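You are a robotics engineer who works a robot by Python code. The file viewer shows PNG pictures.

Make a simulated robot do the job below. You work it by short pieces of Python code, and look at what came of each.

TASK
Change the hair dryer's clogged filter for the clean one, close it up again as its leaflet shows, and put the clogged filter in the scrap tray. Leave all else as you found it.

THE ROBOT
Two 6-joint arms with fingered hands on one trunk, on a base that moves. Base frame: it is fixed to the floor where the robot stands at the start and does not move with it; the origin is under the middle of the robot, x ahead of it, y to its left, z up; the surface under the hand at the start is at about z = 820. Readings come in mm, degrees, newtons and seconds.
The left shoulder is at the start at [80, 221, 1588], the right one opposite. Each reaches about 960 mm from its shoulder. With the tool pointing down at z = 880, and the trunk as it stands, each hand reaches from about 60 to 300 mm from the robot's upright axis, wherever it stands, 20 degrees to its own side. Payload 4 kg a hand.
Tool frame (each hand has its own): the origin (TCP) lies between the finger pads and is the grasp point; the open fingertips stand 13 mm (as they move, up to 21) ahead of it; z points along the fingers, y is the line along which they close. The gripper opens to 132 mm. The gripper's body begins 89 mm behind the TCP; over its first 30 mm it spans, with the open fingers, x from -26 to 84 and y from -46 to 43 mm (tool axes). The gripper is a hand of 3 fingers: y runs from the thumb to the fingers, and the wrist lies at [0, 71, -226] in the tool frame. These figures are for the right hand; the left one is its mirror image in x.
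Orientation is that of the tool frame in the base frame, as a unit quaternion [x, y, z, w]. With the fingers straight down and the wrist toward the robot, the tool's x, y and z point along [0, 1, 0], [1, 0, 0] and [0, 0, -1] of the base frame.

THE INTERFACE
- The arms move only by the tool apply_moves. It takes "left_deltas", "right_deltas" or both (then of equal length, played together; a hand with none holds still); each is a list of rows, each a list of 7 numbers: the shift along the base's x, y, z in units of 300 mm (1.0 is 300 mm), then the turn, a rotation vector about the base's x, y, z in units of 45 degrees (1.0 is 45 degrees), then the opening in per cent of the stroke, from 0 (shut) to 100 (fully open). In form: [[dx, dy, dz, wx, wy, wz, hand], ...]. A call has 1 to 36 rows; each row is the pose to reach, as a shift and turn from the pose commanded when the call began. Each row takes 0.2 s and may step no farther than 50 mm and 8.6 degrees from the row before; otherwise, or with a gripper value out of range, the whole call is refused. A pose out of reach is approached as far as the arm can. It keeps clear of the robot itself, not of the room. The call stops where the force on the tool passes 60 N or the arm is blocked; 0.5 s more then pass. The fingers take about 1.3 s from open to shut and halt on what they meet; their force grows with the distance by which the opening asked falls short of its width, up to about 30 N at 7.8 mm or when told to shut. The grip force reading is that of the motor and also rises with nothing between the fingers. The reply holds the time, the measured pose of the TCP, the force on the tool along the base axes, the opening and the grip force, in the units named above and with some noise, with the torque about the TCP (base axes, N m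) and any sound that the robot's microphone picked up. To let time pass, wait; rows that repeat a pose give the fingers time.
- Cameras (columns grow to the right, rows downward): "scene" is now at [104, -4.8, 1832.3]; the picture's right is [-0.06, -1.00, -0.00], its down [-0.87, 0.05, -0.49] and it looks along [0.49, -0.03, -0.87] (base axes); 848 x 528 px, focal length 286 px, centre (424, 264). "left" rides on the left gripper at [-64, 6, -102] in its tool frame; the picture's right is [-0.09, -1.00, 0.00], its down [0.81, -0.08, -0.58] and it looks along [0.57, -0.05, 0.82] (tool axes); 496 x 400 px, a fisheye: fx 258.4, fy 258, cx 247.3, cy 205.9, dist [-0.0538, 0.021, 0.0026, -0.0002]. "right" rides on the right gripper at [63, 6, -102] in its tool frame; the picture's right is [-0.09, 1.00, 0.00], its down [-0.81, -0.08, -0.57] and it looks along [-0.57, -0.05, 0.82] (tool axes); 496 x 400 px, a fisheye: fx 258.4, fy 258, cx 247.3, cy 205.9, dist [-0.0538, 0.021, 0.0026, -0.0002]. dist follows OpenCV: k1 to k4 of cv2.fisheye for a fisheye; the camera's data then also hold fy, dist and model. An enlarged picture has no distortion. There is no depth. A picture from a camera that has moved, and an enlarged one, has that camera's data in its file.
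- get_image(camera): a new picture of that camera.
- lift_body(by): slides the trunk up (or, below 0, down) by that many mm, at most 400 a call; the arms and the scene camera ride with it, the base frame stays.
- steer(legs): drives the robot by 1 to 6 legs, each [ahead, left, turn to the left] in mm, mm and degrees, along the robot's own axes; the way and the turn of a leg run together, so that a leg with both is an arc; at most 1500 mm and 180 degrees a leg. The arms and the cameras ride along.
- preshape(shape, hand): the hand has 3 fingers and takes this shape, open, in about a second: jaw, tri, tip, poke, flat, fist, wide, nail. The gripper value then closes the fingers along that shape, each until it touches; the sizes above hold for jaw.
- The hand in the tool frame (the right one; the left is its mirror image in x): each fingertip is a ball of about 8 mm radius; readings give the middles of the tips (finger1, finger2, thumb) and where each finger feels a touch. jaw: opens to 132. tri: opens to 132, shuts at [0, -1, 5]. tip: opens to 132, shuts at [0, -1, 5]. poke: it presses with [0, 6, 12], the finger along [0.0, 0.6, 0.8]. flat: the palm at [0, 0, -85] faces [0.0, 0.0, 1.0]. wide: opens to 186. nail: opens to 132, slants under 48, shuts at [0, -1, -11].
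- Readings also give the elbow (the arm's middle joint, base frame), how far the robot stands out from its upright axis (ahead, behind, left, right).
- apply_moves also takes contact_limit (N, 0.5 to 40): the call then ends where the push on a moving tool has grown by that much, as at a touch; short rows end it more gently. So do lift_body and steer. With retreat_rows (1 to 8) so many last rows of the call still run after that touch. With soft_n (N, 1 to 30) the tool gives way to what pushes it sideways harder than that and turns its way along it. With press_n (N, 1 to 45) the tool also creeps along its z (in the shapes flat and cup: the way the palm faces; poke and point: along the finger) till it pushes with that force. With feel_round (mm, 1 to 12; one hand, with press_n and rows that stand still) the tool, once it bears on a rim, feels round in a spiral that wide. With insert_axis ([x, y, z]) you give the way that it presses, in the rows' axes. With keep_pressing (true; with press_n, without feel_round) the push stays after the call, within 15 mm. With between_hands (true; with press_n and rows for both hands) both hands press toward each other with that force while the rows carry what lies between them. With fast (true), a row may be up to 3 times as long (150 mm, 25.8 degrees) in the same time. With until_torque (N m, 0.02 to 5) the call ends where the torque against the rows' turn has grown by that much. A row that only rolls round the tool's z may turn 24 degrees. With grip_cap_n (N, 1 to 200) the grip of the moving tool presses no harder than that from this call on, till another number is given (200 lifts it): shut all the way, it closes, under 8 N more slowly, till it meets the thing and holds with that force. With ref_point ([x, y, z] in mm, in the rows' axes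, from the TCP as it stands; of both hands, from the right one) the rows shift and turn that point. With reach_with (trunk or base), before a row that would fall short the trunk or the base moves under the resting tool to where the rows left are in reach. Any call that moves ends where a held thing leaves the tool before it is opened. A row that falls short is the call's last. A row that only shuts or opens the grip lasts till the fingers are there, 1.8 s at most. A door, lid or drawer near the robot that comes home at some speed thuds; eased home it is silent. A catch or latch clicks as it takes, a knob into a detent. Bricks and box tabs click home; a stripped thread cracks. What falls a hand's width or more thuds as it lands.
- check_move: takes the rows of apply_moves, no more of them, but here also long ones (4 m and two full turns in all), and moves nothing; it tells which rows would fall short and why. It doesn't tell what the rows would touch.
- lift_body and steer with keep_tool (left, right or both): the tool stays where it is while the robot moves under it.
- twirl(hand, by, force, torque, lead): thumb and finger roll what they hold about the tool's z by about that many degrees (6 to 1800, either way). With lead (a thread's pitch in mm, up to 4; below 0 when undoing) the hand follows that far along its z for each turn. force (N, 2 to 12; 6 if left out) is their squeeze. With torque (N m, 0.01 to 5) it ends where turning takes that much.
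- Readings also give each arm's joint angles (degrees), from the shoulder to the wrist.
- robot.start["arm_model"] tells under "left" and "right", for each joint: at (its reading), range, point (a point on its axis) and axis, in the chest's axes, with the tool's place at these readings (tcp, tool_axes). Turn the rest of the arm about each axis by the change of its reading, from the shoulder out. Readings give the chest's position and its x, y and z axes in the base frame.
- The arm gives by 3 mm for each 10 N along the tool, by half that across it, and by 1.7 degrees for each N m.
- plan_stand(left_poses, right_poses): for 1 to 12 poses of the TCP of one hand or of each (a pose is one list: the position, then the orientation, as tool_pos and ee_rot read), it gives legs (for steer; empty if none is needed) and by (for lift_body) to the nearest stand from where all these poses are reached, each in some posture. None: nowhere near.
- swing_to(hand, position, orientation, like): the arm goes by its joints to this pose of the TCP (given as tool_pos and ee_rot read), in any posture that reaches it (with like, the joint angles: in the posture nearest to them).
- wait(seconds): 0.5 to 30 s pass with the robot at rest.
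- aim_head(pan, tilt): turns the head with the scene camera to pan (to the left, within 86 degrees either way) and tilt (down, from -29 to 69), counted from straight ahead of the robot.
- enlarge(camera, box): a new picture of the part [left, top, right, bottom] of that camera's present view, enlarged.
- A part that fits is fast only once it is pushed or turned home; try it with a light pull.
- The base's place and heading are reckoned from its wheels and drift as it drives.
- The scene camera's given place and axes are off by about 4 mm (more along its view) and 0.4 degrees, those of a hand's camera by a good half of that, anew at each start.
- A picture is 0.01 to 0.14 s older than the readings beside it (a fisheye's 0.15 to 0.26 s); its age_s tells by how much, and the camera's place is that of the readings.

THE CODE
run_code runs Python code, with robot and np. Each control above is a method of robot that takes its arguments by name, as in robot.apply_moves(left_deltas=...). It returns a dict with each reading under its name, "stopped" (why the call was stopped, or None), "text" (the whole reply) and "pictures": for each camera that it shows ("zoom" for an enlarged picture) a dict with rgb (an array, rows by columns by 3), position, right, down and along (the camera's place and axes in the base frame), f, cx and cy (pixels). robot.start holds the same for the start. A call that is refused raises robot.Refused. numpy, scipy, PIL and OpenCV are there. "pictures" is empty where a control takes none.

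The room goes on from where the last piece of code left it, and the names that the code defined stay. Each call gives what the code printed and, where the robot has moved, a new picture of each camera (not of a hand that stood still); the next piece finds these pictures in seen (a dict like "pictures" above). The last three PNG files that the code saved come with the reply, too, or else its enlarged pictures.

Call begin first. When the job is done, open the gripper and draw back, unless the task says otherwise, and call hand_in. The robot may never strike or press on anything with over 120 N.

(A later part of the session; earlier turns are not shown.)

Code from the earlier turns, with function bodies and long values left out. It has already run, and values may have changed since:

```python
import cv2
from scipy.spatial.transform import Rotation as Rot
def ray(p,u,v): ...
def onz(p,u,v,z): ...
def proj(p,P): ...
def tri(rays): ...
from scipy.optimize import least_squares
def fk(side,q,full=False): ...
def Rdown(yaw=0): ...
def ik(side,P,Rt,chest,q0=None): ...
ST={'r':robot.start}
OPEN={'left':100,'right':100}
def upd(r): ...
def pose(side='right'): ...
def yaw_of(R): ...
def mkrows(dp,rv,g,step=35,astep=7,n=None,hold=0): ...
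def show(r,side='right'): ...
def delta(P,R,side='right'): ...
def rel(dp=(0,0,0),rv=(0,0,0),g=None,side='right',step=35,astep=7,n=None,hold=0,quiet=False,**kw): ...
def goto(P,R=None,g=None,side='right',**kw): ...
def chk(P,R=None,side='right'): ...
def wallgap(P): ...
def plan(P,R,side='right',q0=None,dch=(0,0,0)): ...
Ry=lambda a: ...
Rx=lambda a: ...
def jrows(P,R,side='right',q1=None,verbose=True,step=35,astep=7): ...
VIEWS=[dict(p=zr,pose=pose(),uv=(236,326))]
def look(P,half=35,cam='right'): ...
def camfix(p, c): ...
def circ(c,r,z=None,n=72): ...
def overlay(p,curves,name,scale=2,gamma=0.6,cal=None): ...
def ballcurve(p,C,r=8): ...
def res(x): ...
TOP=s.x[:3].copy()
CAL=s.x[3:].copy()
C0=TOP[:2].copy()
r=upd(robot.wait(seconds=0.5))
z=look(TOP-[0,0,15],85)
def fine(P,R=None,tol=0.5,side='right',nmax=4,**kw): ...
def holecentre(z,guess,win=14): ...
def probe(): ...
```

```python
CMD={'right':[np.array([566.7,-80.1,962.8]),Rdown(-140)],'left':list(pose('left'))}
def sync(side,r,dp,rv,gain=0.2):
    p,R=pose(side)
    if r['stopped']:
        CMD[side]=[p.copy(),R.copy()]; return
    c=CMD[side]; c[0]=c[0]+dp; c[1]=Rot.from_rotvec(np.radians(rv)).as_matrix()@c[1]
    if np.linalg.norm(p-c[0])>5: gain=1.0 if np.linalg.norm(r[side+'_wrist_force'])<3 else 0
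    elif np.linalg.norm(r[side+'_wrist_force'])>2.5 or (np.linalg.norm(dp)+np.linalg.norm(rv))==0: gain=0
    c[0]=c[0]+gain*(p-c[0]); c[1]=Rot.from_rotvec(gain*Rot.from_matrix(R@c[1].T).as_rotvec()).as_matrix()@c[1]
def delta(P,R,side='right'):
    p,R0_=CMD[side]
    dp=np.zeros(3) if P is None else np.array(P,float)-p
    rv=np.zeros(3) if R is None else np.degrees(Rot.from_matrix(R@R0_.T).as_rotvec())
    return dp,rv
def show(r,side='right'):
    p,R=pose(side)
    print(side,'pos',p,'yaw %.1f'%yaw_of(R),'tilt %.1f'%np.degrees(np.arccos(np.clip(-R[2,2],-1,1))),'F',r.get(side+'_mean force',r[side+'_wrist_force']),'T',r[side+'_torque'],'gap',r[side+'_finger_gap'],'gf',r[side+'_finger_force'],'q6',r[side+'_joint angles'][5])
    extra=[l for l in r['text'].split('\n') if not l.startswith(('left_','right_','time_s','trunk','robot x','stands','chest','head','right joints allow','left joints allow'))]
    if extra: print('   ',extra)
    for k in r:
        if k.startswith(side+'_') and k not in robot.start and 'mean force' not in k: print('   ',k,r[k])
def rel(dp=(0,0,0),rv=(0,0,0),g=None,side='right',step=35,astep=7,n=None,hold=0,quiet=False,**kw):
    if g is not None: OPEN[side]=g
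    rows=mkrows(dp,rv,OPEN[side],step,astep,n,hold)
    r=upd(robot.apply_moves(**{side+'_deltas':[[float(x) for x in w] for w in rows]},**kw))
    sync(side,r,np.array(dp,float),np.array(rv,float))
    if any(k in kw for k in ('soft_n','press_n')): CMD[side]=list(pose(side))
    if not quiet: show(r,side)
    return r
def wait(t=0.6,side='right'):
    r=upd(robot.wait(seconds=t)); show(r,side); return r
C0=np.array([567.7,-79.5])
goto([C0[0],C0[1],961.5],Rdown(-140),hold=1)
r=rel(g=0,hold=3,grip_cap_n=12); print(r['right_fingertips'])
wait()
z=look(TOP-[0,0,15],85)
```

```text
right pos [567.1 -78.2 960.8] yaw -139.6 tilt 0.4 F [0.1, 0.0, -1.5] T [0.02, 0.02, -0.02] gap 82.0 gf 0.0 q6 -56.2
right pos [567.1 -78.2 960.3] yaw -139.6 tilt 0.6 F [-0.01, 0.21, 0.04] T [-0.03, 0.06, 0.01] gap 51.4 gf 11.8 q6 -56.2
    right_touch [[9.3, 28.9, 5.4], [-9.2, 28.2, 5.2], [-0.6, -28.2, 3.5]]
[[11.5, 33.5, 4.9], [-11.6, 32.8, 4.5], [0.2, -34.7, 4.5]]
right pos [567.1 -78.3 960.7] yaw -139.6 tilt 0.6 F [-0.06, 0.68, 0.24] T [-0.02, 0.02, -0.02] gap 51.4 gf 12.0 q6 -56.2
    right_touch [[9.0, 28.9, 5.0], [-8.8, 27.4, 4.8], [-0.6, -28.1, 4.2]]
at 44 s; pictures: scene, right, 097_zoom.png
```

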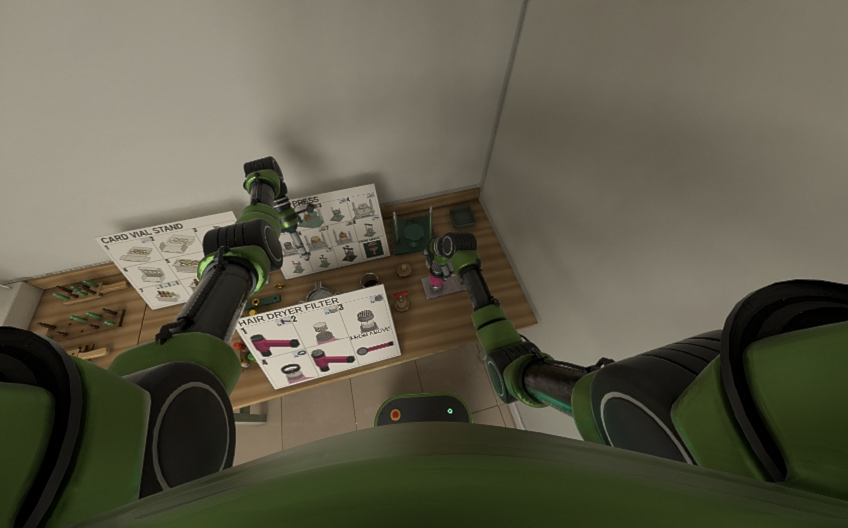

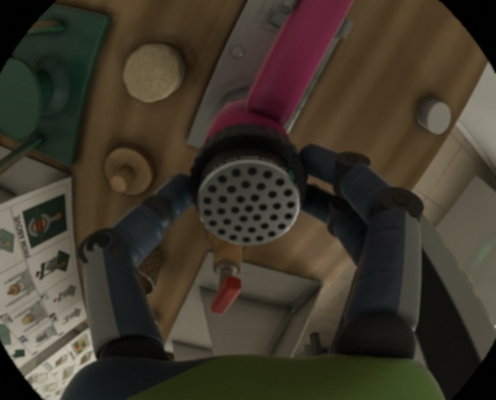

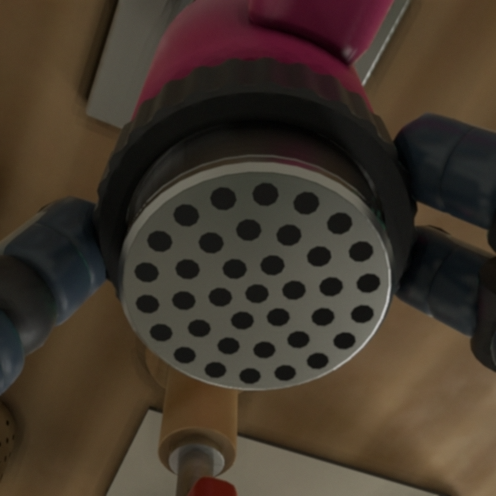

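```python
r=rel(g=0,hold=2,grip_cap_n=25)
for i in range(3):
    r=rel(rv=[0,0,6],astep=2,hold=1,until_torque=0.9)
    if r['stopped']: break
z=look(TOP-[0,0,15],85)
```

```text
right pos [567.  -78.3 960.5] yaw -139.7 tilt 0.6 F [-0.49, 1.04, -0.32] T [-0.06, 0.05, -0.02] gap 50.2 gf 25.2 q6 -56.2
    right_touch [[9.8, 28.7, 4.4], [-8.4, 28.6, 4.9], [-0.4, -28.6, 3.0]]
right pos [568.2 -78.4 960.9] yaw -133.9 tilt 0.5 F [-1.1, 0.5, 0.8] T [-0.09, 0.08, -0.02] gap 50.2 gf 24.8 q6 -58.4
    right_touch [[9.8, 29.1, 5.4], [-9.1, 27.3, 4.8], [0.2, -27.9, 2.5]]
right pos [568.1 -78.5 961. ] yaw -127.9 tilt 0.5 F [-1.5, 0.1, 0.7] T [-0.13, 0.06, -0.02] gap 50.2 gf 24.6 q6 -61.1
    right_touch [[9.8, 29.6, 5.3], [-9.1, 27.8, 5.3], [0.7, -28.6, 3.3]]
right pos [567.8 -78.7 961.1] yaw -121.9 tilt 0.6 F [-0.4, 1.2, 0.4] T [-0.06, 0.04, -0.06] gap 50.2 gf 25.4 q6 -64.5
    right_touch [[9.3, 28.9, 5.8], [-9.2, 28.0, 5.1], [0.1, -28.0, 3.1]]
at 48 s; pictures: scene, right, 104_zoom.png
```

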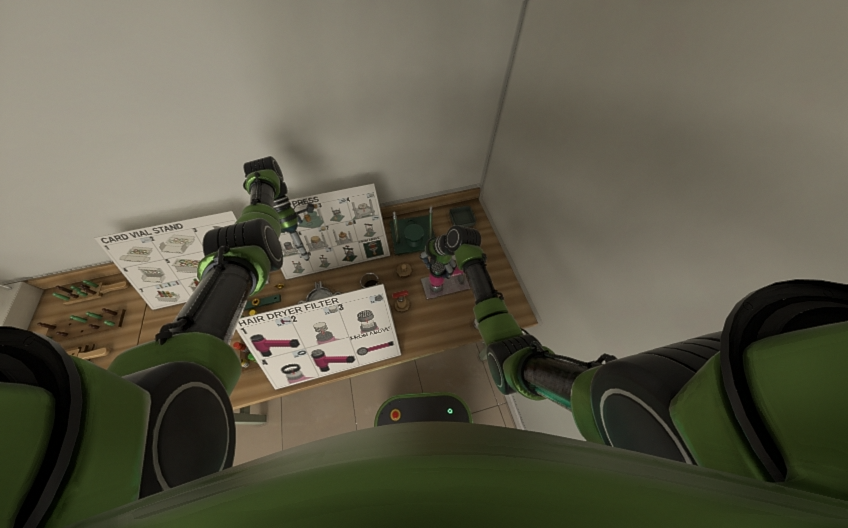

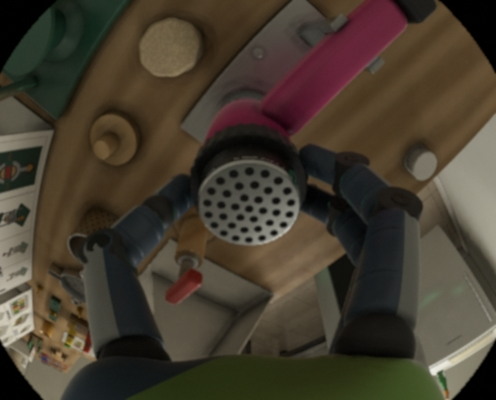

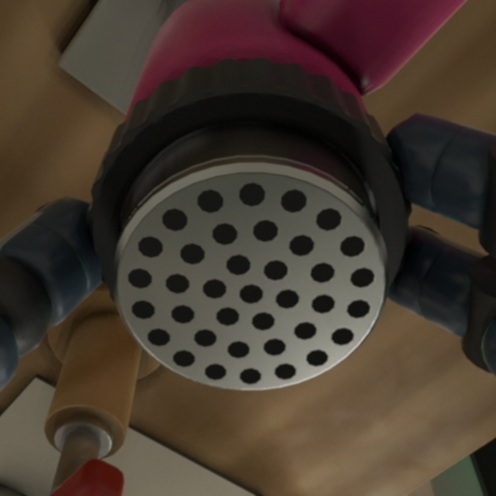

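```python
TURN=18
for i in range(5):
    r=rel(rv=[0,0,20],astep=5,hold=3,until_torque=0.35)
    if r['stopped']: break
    TURN+=20
print(TURN)
z=look(TOP-[0,0,15],85)
```

```text
right pos [568.2 -78.8 961.3] yaw -101.7 tilt 0.7 F [-1.96, 0.82, -0.28] T [-0.05, 0.03, -0.03] gap 50.1 gf 24.7 q6 -75.9
    right_touch [[10.2, 28.6, 5.0], [-8.8, 27.9, 5.4], [0.4, -28.5, 4.0]]
right pos [567.5 -79.  961.8] yaw -81.9 tilt 0.7 F [-1.66, 0.28, -0.06] T [-0.04, 0.02, -0.04] gap 50.1 gf 25.0 q6 -87.5
    right_touch [[10.1, 28.0, 4.3], [-8.9, 28.3, 4.6], [-0.6, -27.8, 3.7]]
right pos [567.7 -78.9 961.7] yaw -61.8 tilt 0.1 F [-1.33, -1.53, 2.13] T [-0.1, -0.05, 0.01] gap 50.1 gf 24.6 q6 -97.9
    right_touch [[10.6, 27.8, 5.0], [-9.1, 27.8, 5.2], [-0.2, -27.8, 4.1]]
right pos [567. -79. 962.] yaw -41.8 tilt 0.3 F [-0.57, -1.52, 0.1] T [-0.04, -0.03, -0.04] gap 50.1 gf 24.9 q6 -106.5
    right_touch [[9.8, 28.3, 5.0], [-9.3, 28.1, 5.4], [-0.8, -27.5, 3.5]]
right pos [567.9 -79.2 962.1] yaw -21.8 tilt 0.4 F [-1.06, -1.7, 3.1] T [-0.01, 0.0, -0.04] gap 50.1 gf 24.8 q6 -112.3
    right_touch [[10.6, 28.0, 4.7], [-9.5, 28.8, 4.9], [-0.1, -27.2, 4.0]]
118
at 56 s; pictures: scene, right, 112_zoom.png
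```

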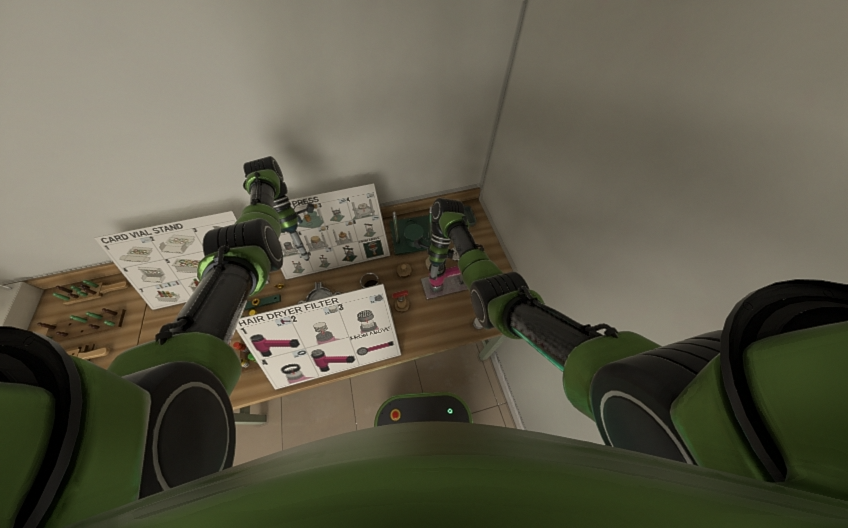

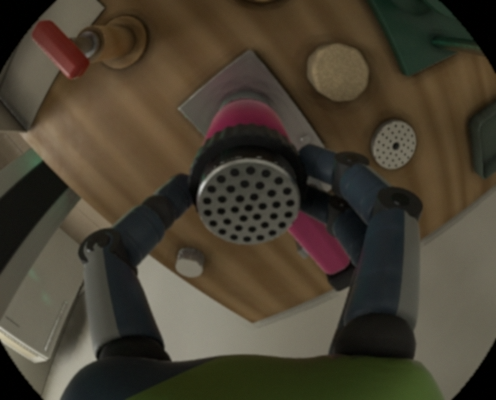

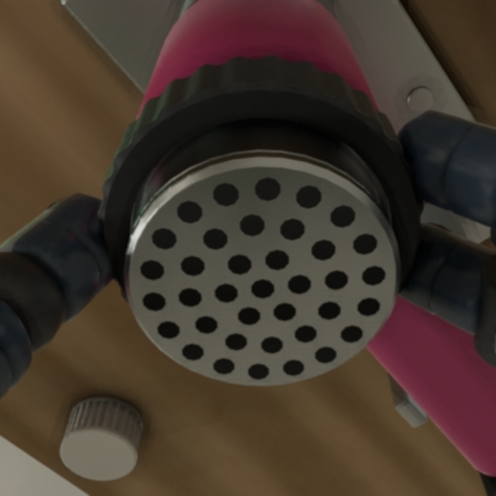

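```python
def Fz(r,side='right'): return r.get(side+'_mean force',r[side+'_wrist_force'])[2]
def pulltest(nmax=4,lim=-3.0,d=0.8):
    tot=0
    for i in range(nmax):
        r=rel([0,0,d],hold=3,quiet=True); tot+=d
        print('   pull',round(tot,1),'z',pose()[0][2],'F',r.get('right_mean force'))
        if Fz(r)<lim: return False,tot
    return True,tot
free,tot=pulltest(5); print(free,tot,CMD['right'][0])
```

```text
pull 0.8 z 962.2 F [-1.2, -1.85, 0.97]
   pull 1.6 z 962.1 F [-0.57, -1.82, -2.01]
   pull 2.4 z 962.1 F [-0.8, -1.5, -2.99]
   pull 3.2 z 962.4 F [-0.46, -1.31, -4.79]
False 3.2 [567.7 -78.9 964.7]
at 59 s; pictures: scene
```

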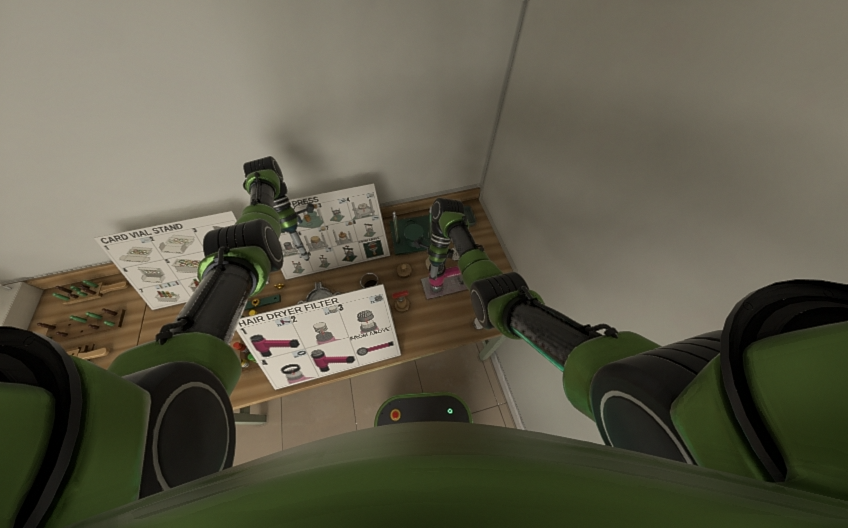

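```python
C0=np.array([567.4,-79.2])
rel([0,0,-2.4],hold=2)
def regrip(z,yaw,cap=20):
    rel(g=58,hold=1,quiet=True)
    goto([C0[0],C0[1],z],Rdown(yaw),hold=1,quiet=True)
    r=rel(g=0,hold=3,grip_cap_n=cap); return r
def unscrew(deg=120,lead=3.5,parts=4):
    global TURN
    for i in range(parts):
        r=rel([0,0,lead*deg/parts/360],rv=[0,0,deg/parts],astep=5,hold=3,until_torque=0.35,quiet=True)
        print('   z',pose()[0],'yaw %.0f'%yaw_of(pose()[1]),'F',r.get('right_mean force'),'Tz',r['right_torque'][2],[l for l in r['text'].split('\n') if 'sound' in l or 'stopped' in l or 'heard' in l])
        if r['stopped']: return False
        TURN+=deg/parts
    return True
regrip(962.3,-142)
unscrew()
free,tot=pulltest(5); print(TURN,free,tot,CMD['right'][0])
z=look(TOP-[0,0,15],85)
```

```text
right pos [568.5 -79.2 962. ] yaw -22.0 tilt 0.4 F [-0.05, -1.47, -2.36] T [-0.04, 0.03, -0.02] gap 50.1 gf 25.4 q6 -112.4
    right_touch [[9.6, 28.2, 5.5], [-9.4, 27.6, 5.4], [0.2, -27.3, 3.8]]
right pos [567.5 -79.2 962.8] yaw -141.8 tilt 0.3 F [0.05, 0.15, 0.04] T [-0.04, 0.06, -0.02] gap 51.3 gf 19.9 q6 -55.1
    right_touch [[10.0, 28.3, 4.5], [-11.1, 29.3, 4.9], [-0.7, -28.2, 3.3]]
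   z [567.9 -78.6 961.8] yaw -112 F [0.03, 0.79, 0.04] Tz -0.04 []
   z [568.8 -79.1 962.3] yaw -82 F [-0.38, 0.6, -1.19] Tz -0.03 []
   z [568.7 -79.  962.3] yaw -52 F [-0.7, 2.31, -0.07] Tz -0.07 []
   z [568.9 -78.9 962.7] yaw -22 F [-0.9, 0.61, -0.84] Tz -0.01 []
   pull 0.8 z 962.8 F [-1.13, 0.45, -1.94]
   pull 1.6 z 963.2 F [-0.83, -0.13, -3.2]
238.0 False 1.6 [568.4 -79.  964.5]
at 77 s; pictures: scene, 130_zoom.png
```

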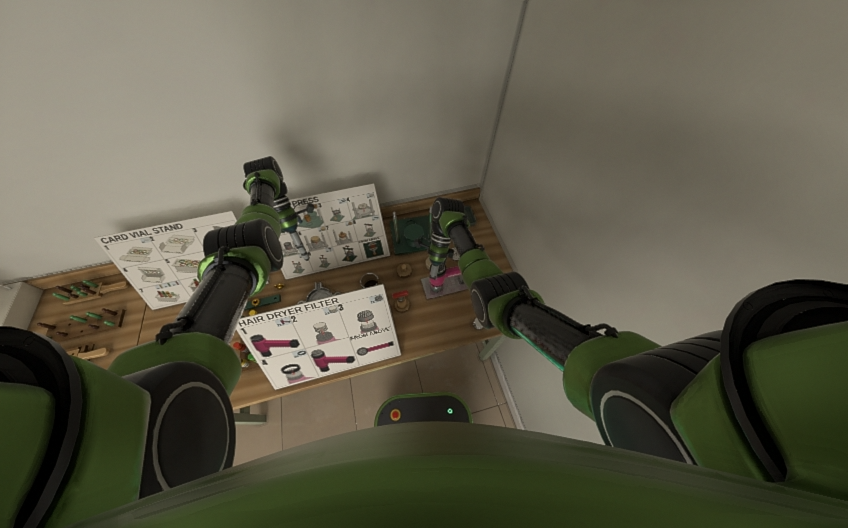

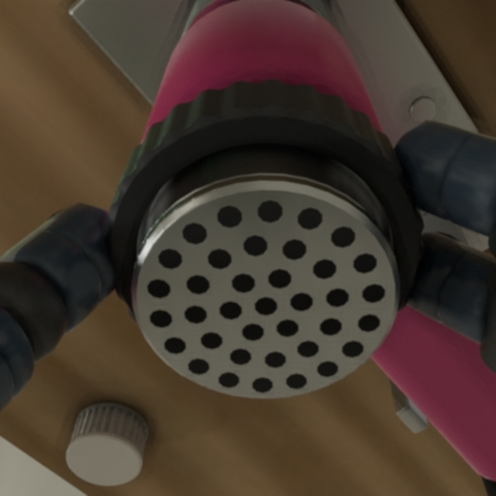

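```python
rel([0,0,-1.2],hold=2)
zz=camfix(z,CAL); c=onz(zz,*holecentre(z,(266,306)),TOP[2]); print(c)
overlay(z,[circ(c,23),circ(c,29.5,TOP[2]-16.5),circ(c,29.5,TOP[2]-31),circ(c,29.5,TOP[2]-13.5),circ(c,29.5,TOP[2]-28)],'o1.png',gamma=0.45)
```

```text
right pos [568.6 -79.8 963.7] yaw -21.9 tilt 0.1 F [-0.62, 0.26, -1.53] T [0.02, 0.01, -0.08] gap 50.5 gf 19.8 q6 -112.6
    right_touch [[10.2, 27.5, 5.3], [-10.9, 27.3, 4.8], [-1.2, -27.8, 3.4]]
[567.6 -83.2 978.4]
at 78 s; pictures: scene, o1.png
```

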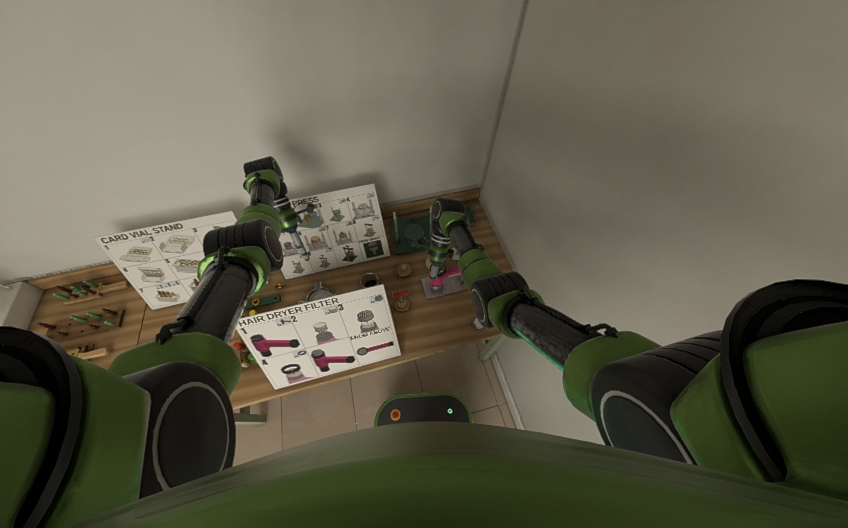

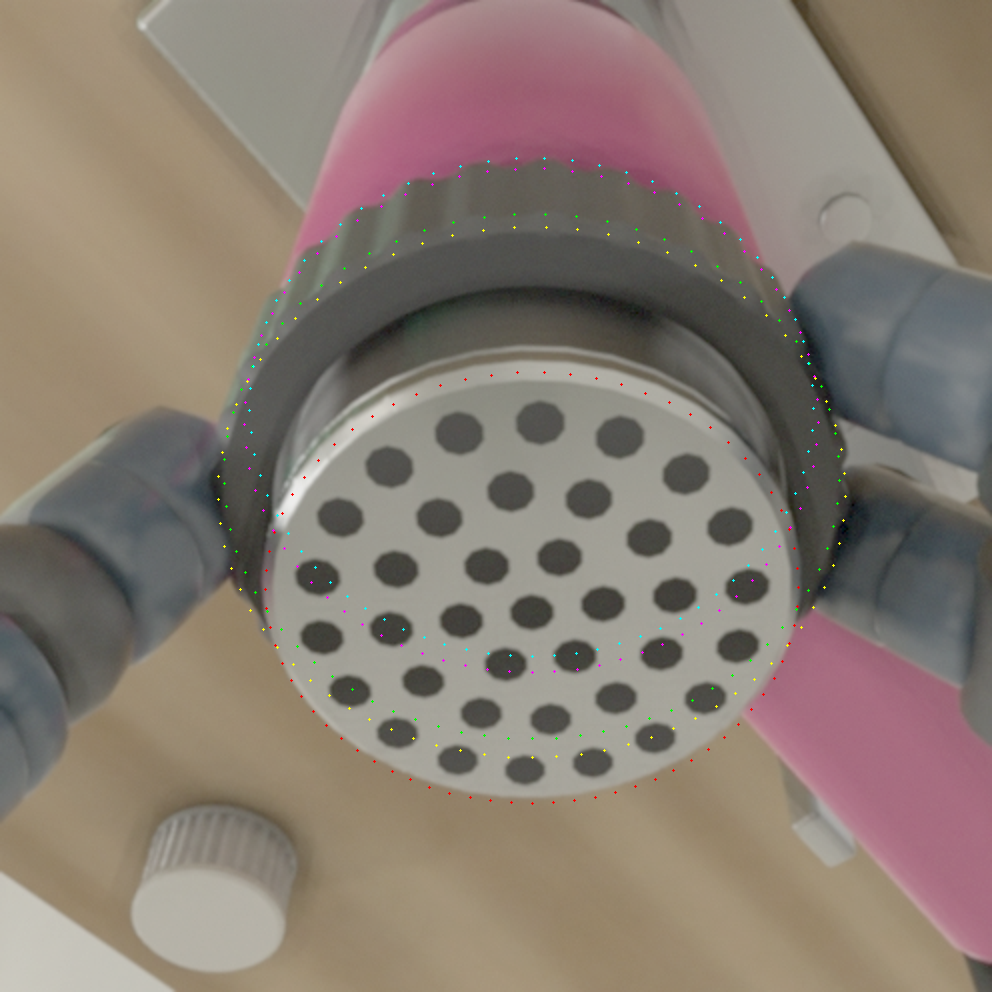

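```python
def capcentre(half=85,guess=None,ztop=None):
    ztop=TOP[2] if ztop is None else ztop
    z=look(np.r_[C0,ztop-15],half); zz=camfix(z,CAL)
    g=proj(zz,np.r_[C0 if guess is None else guess,ztop])[0]
    # find all holes, fit their mean
    gray=cv2.cvtColor(z['rgb'],cv2.COLOR_RGB2GRAY)
    # rectify onto the plane
    xs=np.arange(-30,30,0.15); X,Y=np.meshgrid(xs+C0[0],xs+C0[1]); uv=proj(zz,np.stack([X.ravel(),Y.ravel(),np.full(X.size,ztop)],1)).astype(np.float32)
    rect=cv2.remap(gray,uv[:,0].reshape(X.shape),uv[:,1].reshape(X.shape),cv2.INTER_LINEAR).astype(np.float32)
    bl=cv2.GaussianBlur(rect,(0,0),18); m=(rect<0.62*bl).astype(np.uint8)
    n,lab,st,ce=cv2.connectedComponentsWithStats(m)
    pts=np.array([ce[i] for i in range(1,n) if 250<st[i,4]<750 and 0.7<st[i,2]/st[i,3]<1.4 and st[i,4]>0.65*st[i,2]*st[i,3]])*0.15-30+C0
    c=pts.mean(0); c=pts[np.argmin(np.linalg.norm(pts-c,axis=1))]
    rr=np.linalg.norm(pts-c,axis=1); outer=pts[(rr>15)&(rr<21)]
    s=least_squares(lambda x: np.linalg.norm(outer-x[:2],axis=1)-x[2],[c[0],c[1],18])
    print('   cap centre',c,'outer fit',np.round(s.x,2),'n',len(pts),len(outer),'hand',pose()[0])
    return s.x,z
capcentre()
rel(g=58,hold=1)
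capcentre()
goto([C0[0],C0[1],964],Rdown(-80),hold=1)
capcentre()
zs=robot.enlarge(camera='scene', box=[410,245,490,305])
```

```text
cap centre [567.9 -81.1] outer fit [567.9 -81.   18.4] n 37 18 hand [568.6 -79.8 963.7]
right pos [569.1 -80.1 964.1] yaw -21.9 tilt 0.0 F [-0.49, 0.05, -0.61] T [0.04, -0.03, -0.04] gap 75.7 gf 0.1 q6 -112.6
   cap centre [566.6 -81.2] outer fit [566.6 -81.2  18.4] n 37 18 hand [569.1 -80.1 964.1]
right pos [567.3 -79.5 964.1] yaw -80.1 tilt 0.4 F [-0.3, -0.2, 0.0] T [-0.01, 0.01, -0.01] gap 75.7 gf 0.0 q6 -88.9
   cap centre [567.8 -80.3] outer fit [567.7 -80.3  18.4] n 37 18 hand [567.3 -79.5 964.1]
at 82 s; pictures: scene, right, 138_zoom.png, 141_zoom.png, 142_zoom.png
```

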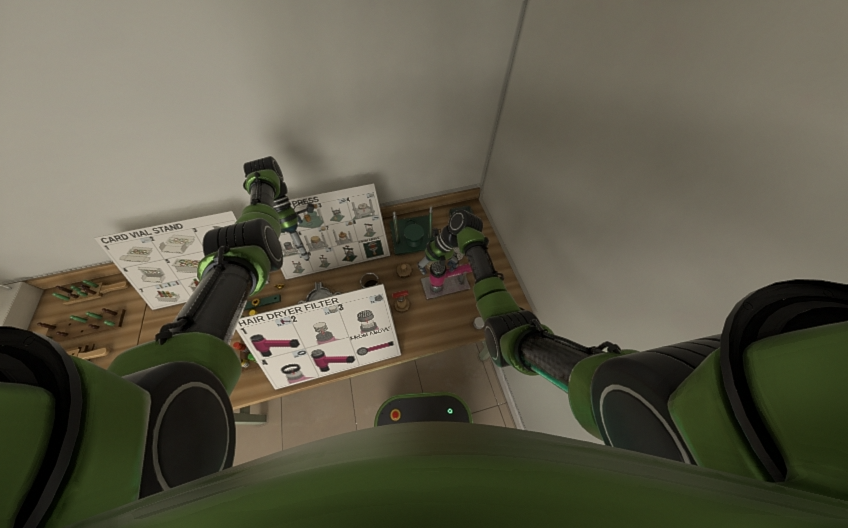

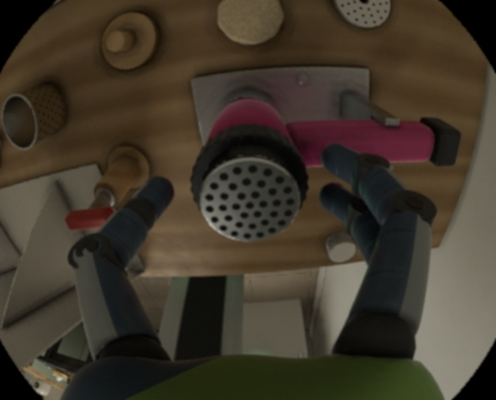

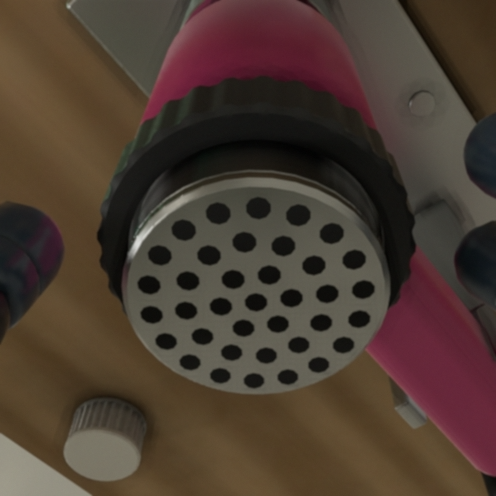

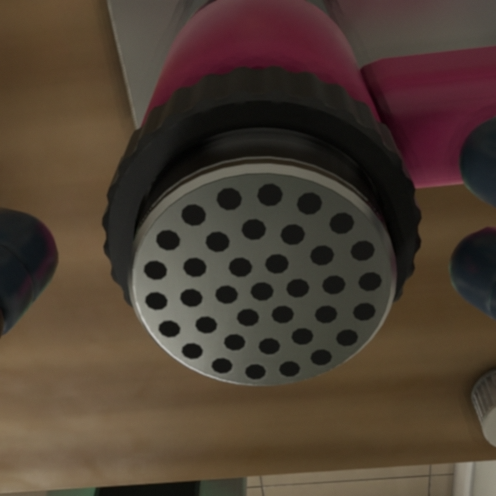

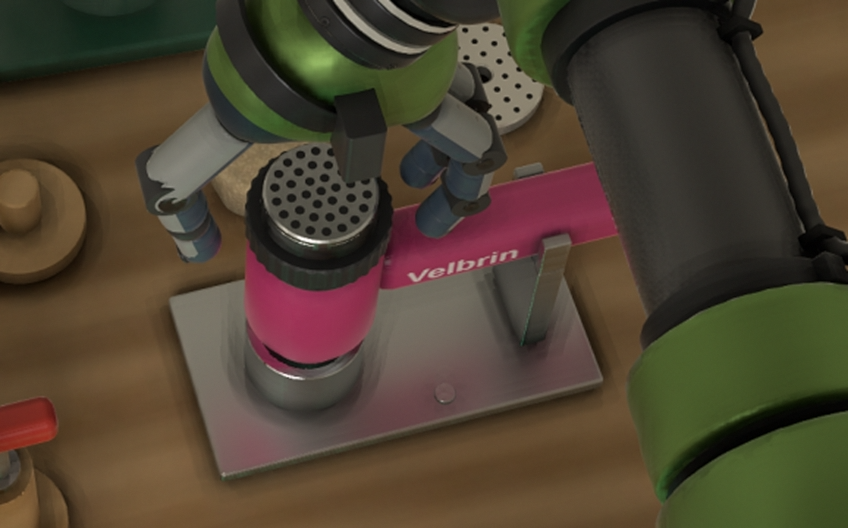

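```python
C0=np.array([567.6,-79.7])
for k in range(3):
    zr_=961.8+TURN/360*3
    regrip(zr_,-142)
    ok=unscrew(120,3.0)
    free,tot=pulltest(6); print(TURN,ok,free,tot,CMD['right'][0])
    if free or not ok: break
    rel([0,0,-tot+0.4],hold=1,quiet=True)
x,z=capcentre()
```

```text
right pos [566.2 -78.2 964.1] yaw -142.0 tilt 0.3 F [0.04, 0.32, -0.11] T [-0.04, 0.05, 0.03] gap 51.0 gf 19.8 q6 -55.3
    right_touch [[11.3, 30.1, 5.1], [-10.2, 27.5, 4.9], [1.4, -28.0, 2.6]]
   z [567.6 -79.6 963.6] yaw -112 F [-0.43, 0.66, 0.37] Tz -0.03 []
   z [567.7 -79.4 963.6] yaw -82 F [-0.67, -0.73, 0.12] Tz -0.04 []
   z [567.5 -79.2 964. ] yaw -52 F [-0.44, -0.7, -1.07] Tz -0.04 []
   z [567.9 -79.5 965.2] yaw -22 F [-0.97, -1.91, -0.97] Tz -0.06 []
   pull 0.8 z 965.2 F [-0.09, -1.2, -1.18]
   pull 1.6 z 965.2 F [-0.17, -0.75, -2.72]
   pull 2.4 z 966.2 F [0.24, -0.85, -5.0]
358.0 True False 2.4000000000000004 [567.6 -79.6 967. ]
right pos [566.8 -79.2 964.8] yaw -141.8 tilt 0.4 F [0.29, 0.19, 0.25] T [0.0, 0.02, 0.03] gap 51.4 gf 19.9 q6 -55.7
    right_touch [[9.3, 27.9, 5.2], [-8.5, 29.4, 5.5], [-0.9, -28.3, 3.1]]
   z [566.7 -79.2 965. ] yaw -112 F [-0.14, 1.06, 0.24] Tz -0.01 []
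   z [566.6 -79.7 965.2] yaw -82 F [0.3, 0.93, 0.35] Tz -0.02 []
   z [567.8 -80.4 966. ] yaw -52 F [-0.43, 0.79, -0.35] Tz -0.02 []
   z [567.7 -80.1 966.2] yaw -22 F [-0.39, -0.75, 0.37] Tz 0.0 []
   pull 0.8 z 966.5 F [-0.59, -0.22, -1.61]
   pull 1.6 z 967.7 F [-0.3, -0.08, -3.5]
478.0 True False 1.6 [567.5 -80.  967.6]
right pos [566.3 -79.1 966.4] yaw -142.1 tilt 0.5 F [-0.09, -0.06, -0.15] T [-0.04, 0.05, -0.01] gap 51.2 gf 20.2 q6 -55.1
    right_touch [[10.5, 28.6, 5.1], [-9.4, 28.3, 5.1], [-1.2, -27.8, 2.3]]
   z [566.3 -79.2 966.6] yaw -112 F [-0.68, 1.07, -0.17] Tz -0.05 []
   z [566.1 -79.4 966.1] yaw -82 F [-0.95, 0.27, 0.29] Tz -0.02 []
   z [566.6 -79.7 966.4] yaw -52 F [-0.84, -0.37, -0.32] Tz -0.08 []
   z [566.2 -79.5 966.6] yaw -22 F [-0.26, -2.05, 0.14] Tz 0.0 []
   pull 0.8 z 966.8 F [0.29, -0.98, -1.9]
   pull 1.6 z 966.8 F [-0.05, -1.12, -1.84]
   pull 2.4 z 965.9 F [-0.37, 0.06, -4.14]
598.0 True False 2.4000000000000004 [566.8 -79.6 968.9]
   cap centre [568.9 -80.1] outer fit [568.9 -80.1  18.4] n 37 18 hand [568.  -79.4 965.4]
at 135 s; pictures: scene, right, 177_zoom.png
```

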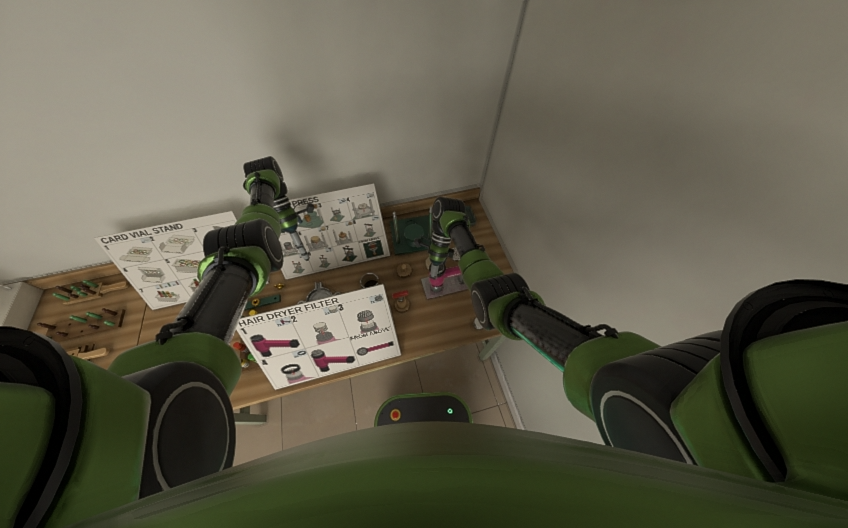

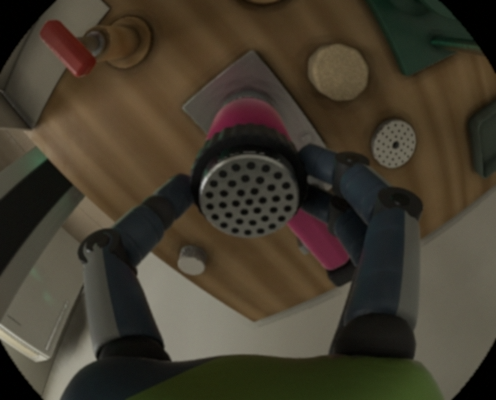

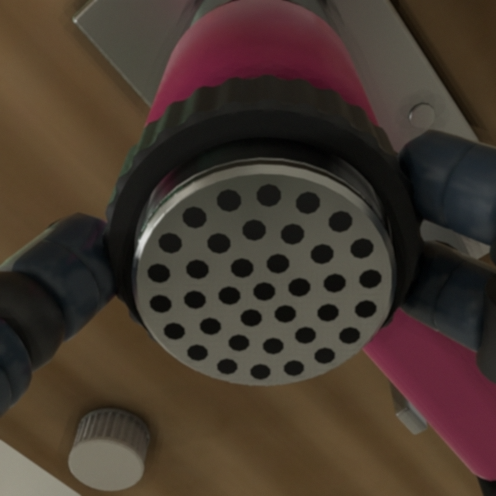

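```python
for k in range(3):
    zr_=961.8+TURN/360*3
    regrip(zr_,-144)
    ok=unscrew(116,3.0)
    free,tot=pulltest(6); print(TURN,ok,free,tot,CMD['right'][0])
    if free or not ok: break
    rel([0,0,-tot+0.4],hold=1,quiet=True)
x,z=capcentre()
```

```text
right pos [566.2 -78.1 967.3] yaw -143.8 tilt 0.3 F [0.1, 0.55, 0.07] T [-0.01, 0.03, 0.0] gap 51.1 gf 19.9 q6 -55.2
    right_touch [[11.1, 28.8, 5.4], [-9.4, 27.6, 5.3], [1.7, -28.3, 4.1]]
   z [565.9 -78.3 967.4] yaw -115 F [-0.03, 0.83, -0.16] Tz -0.04 []
   z [566.  -78.3 967.7] yaw -86 F [-1.24, 0.67, -0.02] Tz -0.01 []
   z [568.5 -78.  968.7] yaw -57 F [-0.84, 0.56, 0.28] Tz -0.04 []
   z [568.4 -78.5 968.9] yaw -28 F [-0.95, -0.29, 0.24] Tz -0.02 []
   pull 0.8 z 968.9 F [-1.08, -0.22, -0.02]
   pull 1.6 z 969.2 F [-0.05, -0.98, -2.52]
   pull 2.4 z 968.5 F [-0.42, -0.23, -2.91]
   pull 3.2 z 969.8 F [-0.8, -0.2, -4.59]
714.0 True False 3.2 [567.6 -78.7 971.5]
right pos [567.9 -79.8 966.5] yaw -144.0 tilt 0.2 F [0.22, 0.4, 0.05] T [-0.03, 0.03, 0.03] gap 50.8 gf 19.7 q6 -54.9
    right_touch [[8.9, 29.5, 4.3], [-8.6, 28.7, 4.8], [-0.7, -26.9, 2.5]]
   z [568.2 -79.8 968.2] yaw -115 F [-0.31, 0.93, -0.01] Tz -0.01 []
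   z [567.8 -79.9 967.7] yaw -86 F [-0.78, 1.83, 0.07] Tz -0.02 []
   z [567.9 -79.9 968.1] yaw -57 F [-0.79, 0.73, -0.11] Tz 0.02 []
   z [568.  -80.7 968.5] yaw -28 F [-0.85, 0.49, -0.08] Tz -0.02 []
   pull 0.8 z 968.9 F [-0.6, 0.22, -0.14]
   pull 1.6 z 968.9 F [-1.04, 0.64, -0.28]
   pull 2.4 z 970.3 F [-0.02, 0.16, -0.17]
   pull 3.2 z 971.5 F [-0.03, -0.15, -0.14]
   pull 4.0 z 972.5 F [0.01, 0.02, -0.19]
   pull 4.8 z 972.8 F [-0.17, -0.29, 0.29]
830.0 True True 4.8 [567.7 -79.7 973. ]
   cap centre [567.7 -81.5] outer fit [567.7 -81.5  18.4] n 37 18 hand [566.  -80.2 972.8]
at 175 s; pictures: scene, right, 205_zoom.png
```

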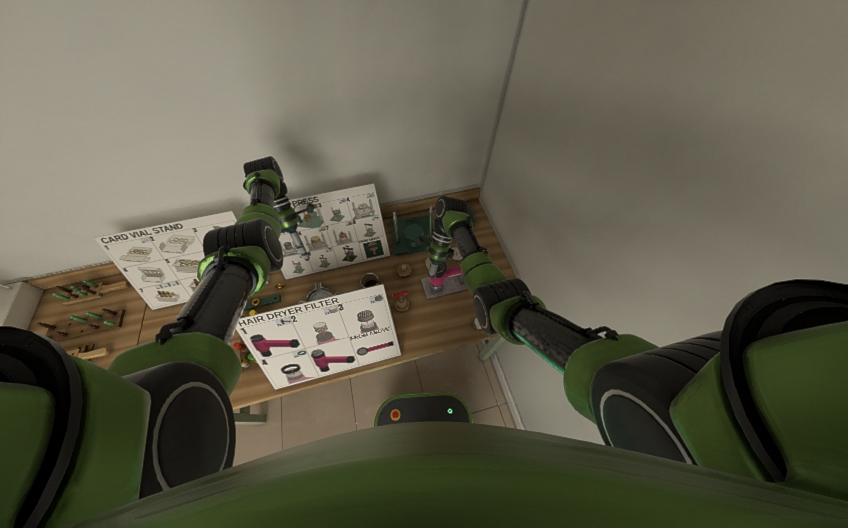

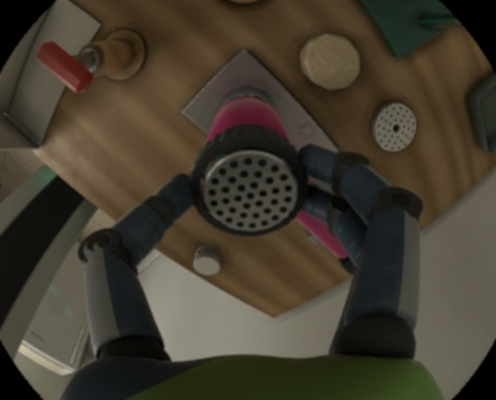

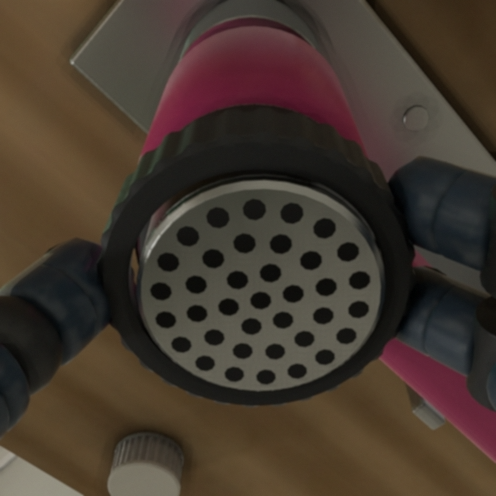

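```python
RING_OFF=dict(z=968.3,yaw=-28,turn=TURN)
c=CMD['right'][0].copy()
plan([c[0],c[1],985],Rdown(-40)); plan([c[0],c[1],1010],Rdown(-70))
r=goto([c[0],c[1]+0.3,985],Rdown(-45),step=3,astep=4,hold=2,contact_limit=5)
if not r['stopped']:
    r=goto([c[0],c[1]+0.3,1015],Rdown(-90),step=5,astep=6,hold=2,contact_limit=5)
z=look(TOP-[0,0,5],85)
zs=robot.enlarge(camera='scene', box=[410,240,490,300])
```

```text
q [  -9.9   28.1    0.    57.1   31.7 -110.6   54.5] err 0.0 wall [312.7 308.6 299.4 335. ] wrist [ 621.9 -125.  1210.6]
q [  -8.2   21.3    0.    72.    39.8 -100.3   83.1] err 0.0 wall [309.  301.3 285.2 329.8] wrist [ 592.  -146.  1235.6]
right pos [567.1 -78.7 984.9] yaw -45.0 tilt 0.3 F [0.09, -0.26, 0.17] T [0.0, 0.0, -0.04] gap 50.6 gf 19.8 q6 -109.4
    right_touch [[8.5, 28.6, 5.3], [-9.6, 27.7, 5.1], [-0.1, -27.1, 3.1]]
right pos [ 567.4  -81.1 1014.7] yaw -89.8 tilt 0.2 F [-0.4, -0.14, -0.14] T [-0.01, -0.01, -0.02] gap 50.6 gf 20.2 q6 -90.0
    right_touch [[9.1, 28.2, 5.2], [-9.3, 28.8, 4.2], [-0.6, -27.1, 3.2]]
at 179 s; pictures: scene, right, 210_zoom.png, 211_zoom.png
```

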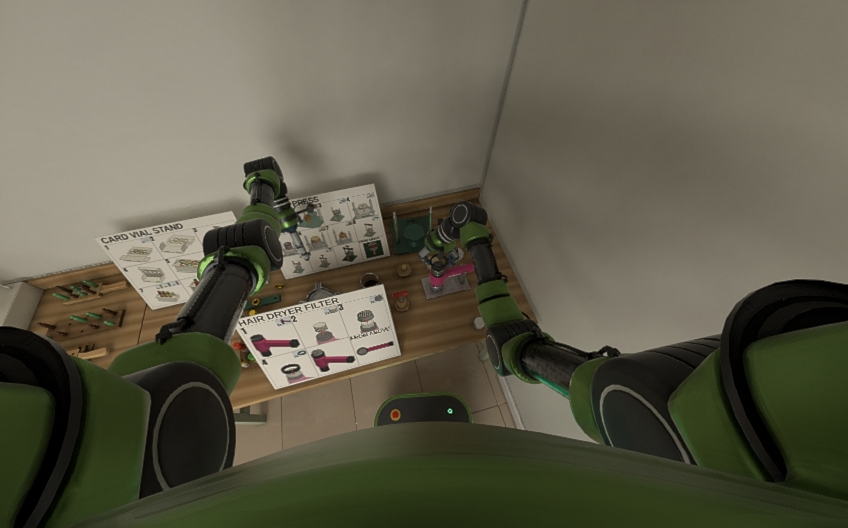

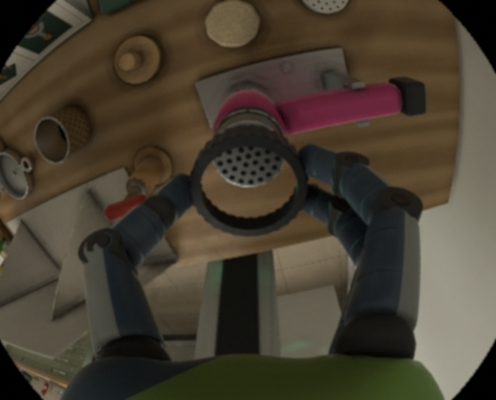

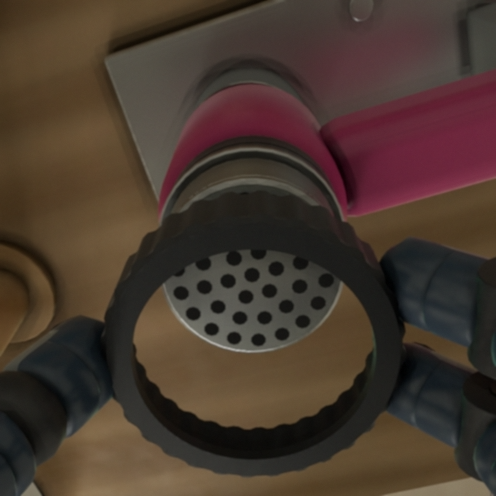

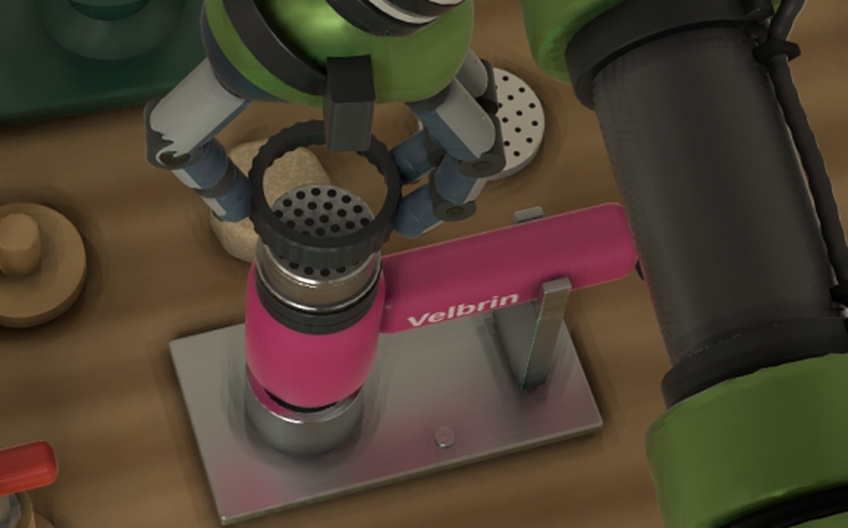

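```python
RINGSPOT=np.array([390,-60.])
r=chk([RINGSPOT[0],RINGSPOT[1],1015],Rdown(-90))
plan([RINGSPOT[0],RINGSPOT[1],1015],Rdown(-90)); plan([RINGSPOT[0],RINGSPOT[1],834],Rdown(-90))
goto([460,-80,1015],Rdown(-90))
x=look(TOP-[0,0,15],60)
r=chk([RINGSPOT[0],RINGSPOT[1],900],Rdown(-90))
if 'short' not in r['text']:
    goto([RINGSPOT[0],RINGSPOT[1],950],Rdown(-90),step=25)
    goto([RINGSPOT[0],RINGSPOT[1],860],Rdown(-90),step=25)
```

```text
every row is in reach
right fingertips at the last pose, as now bent (base frame): [[402.0, -93.0, 1010.0], [378.0, -93.0, 1010.0], [390.0, -27.0, 1012.0]]
q [-16.   -9.1   0.  110.2  38.2 -88.6 109.4] err 0.0 wall [319.3 327.1 342.7 386.6] wrist [ 390.2 -130.6 1240.7]
q [-16.1  -4.    0.   74.1  43.1 -64.8  88.9] err 0.0 wall [321.6 327.7 342.6 386.6] wrist [ 390.2 -130.7 1059.6]
right pos [ 460.2  -79.  1016.9] yaw -89.8 tilt 0.2 F [0.2, 0.5, -0.3] T [-0.01, 0.01, -0.02] gap 50.6 gf 20.4 q6 -92.1
    right_touch [[9.9, 27.4, 4.9], [-9.0, 28.1, 5.1], [-0.1, -26.2, 2.7]]
every row is in reach
right fingertips at the last pose, as now bent (base frame): [[402.0, -94.0, 894.0], [378.0, -94.0, 894.0], [390.0, -28.0, 896.0]]
right pos [389.9 -62.9 951.1] yaw -89.9 tilt 0.1 F [0.2, 0.2, 0.3] T [-0.03, 0.0, 0.03] gap 50.6 gf 20.1 q6 -80.3
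    right_touch [[8.7, 28.0, 4.8], [-8.9, 27.9, 5.3], [0.2, -27.1, 3.8]]
right pos [392.8 -58.2 860.9] yaw -89.9 tilt 0.1 F [-0.4, -0.1, 0.2] T [-0.01, 0.02, -0.04] gap 50.6 gf 20.5 q6 -68.3
    right_touch [[9.6, 28.3, 5.5], [-9.1, 28.5, 5.2], [-0.2, -27.4, 3.5]]
at 183 s; pictures: scene, right, 216_zoom.png
```

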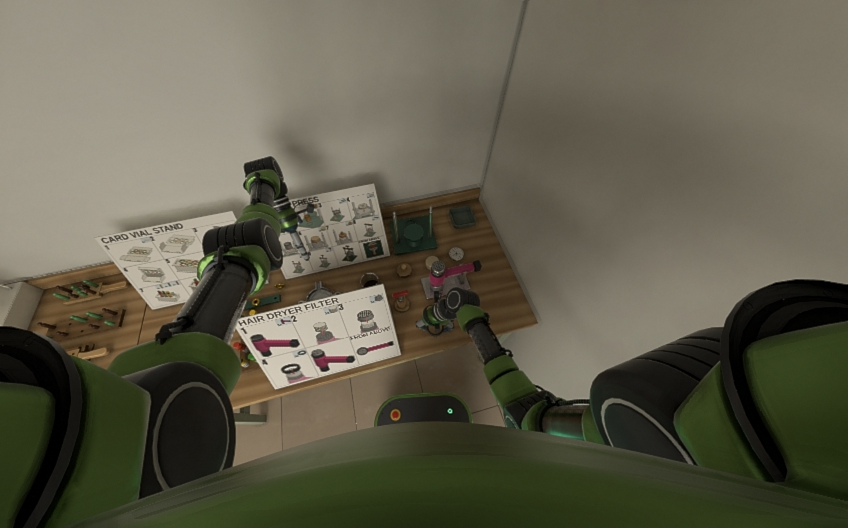

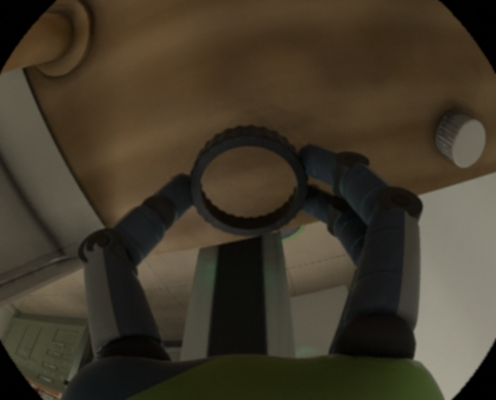

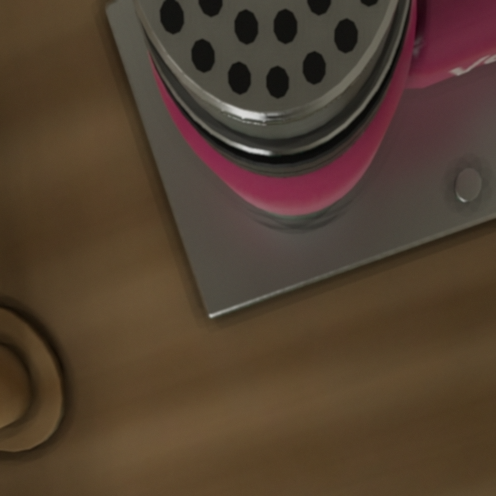

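```python
RINGHELD=robot.enlarge(camera='right',box=[163,108,333,278])['pictures']['zoom']
goto([RINGSPOT[0],RINGSPOT[1],848],Rdown(-90),step=6,hold=1)
r=rel([0,0,-22],n=16,contact_limit=3)
wait(0.5)
RINGPOSE=pose()
print(ST['r'].get('right_touch'))
```

```text
right pos [390.7 -60.1 847.3] yaw -89.9 tilt 0.1 F [0.3, 0.8, -0.6] T [0.0, -0.02, 0.01] gap 50.6 gf 19.7 q6 -66.7
    right_touch [[9.7, 27.8, 5.3], [-8.7, 27.9, 5.0], [0.0, -26.3, 3.3]]
right pos [390.2 -59.8 835.2] yaw -89.9 tilt 0.1 F [1.1, 0.2, -0.2] T [0.01, 0.01, -0.01] gap 51.0 gf 19.9 q6 -64.9
    ["stopped in row 12 (right hand): the force on the tool changed by as much as was asked; the commanded pose now lies on the row's line, as far along as the tool got"]
    right_touch [[10.2, 27.6, 5.2], [-9.6, 28.1, 5.0], [-0.5, -28.7, 3.0]]
right pos [389.8 -59.9 835.4] yaw -89.9 tilt 0.1 F [0.04, 0.33, 0.14] T [-0.03, -0.01, -0.02] gap 51.0 gf 20.2 q6 -64.9
    right_touch [[9.2, 27.1, 5.4], [-8.6, 27.2, 4.8], [-0.4, -27.7, 3.1]]
[[9.2, 27.1, 5.4], [-8.6, 27.2, 4.8], [-0.4, -27.7, 3.1]]
at 188 s; pictures: scene, right, 221_zoom.png
```

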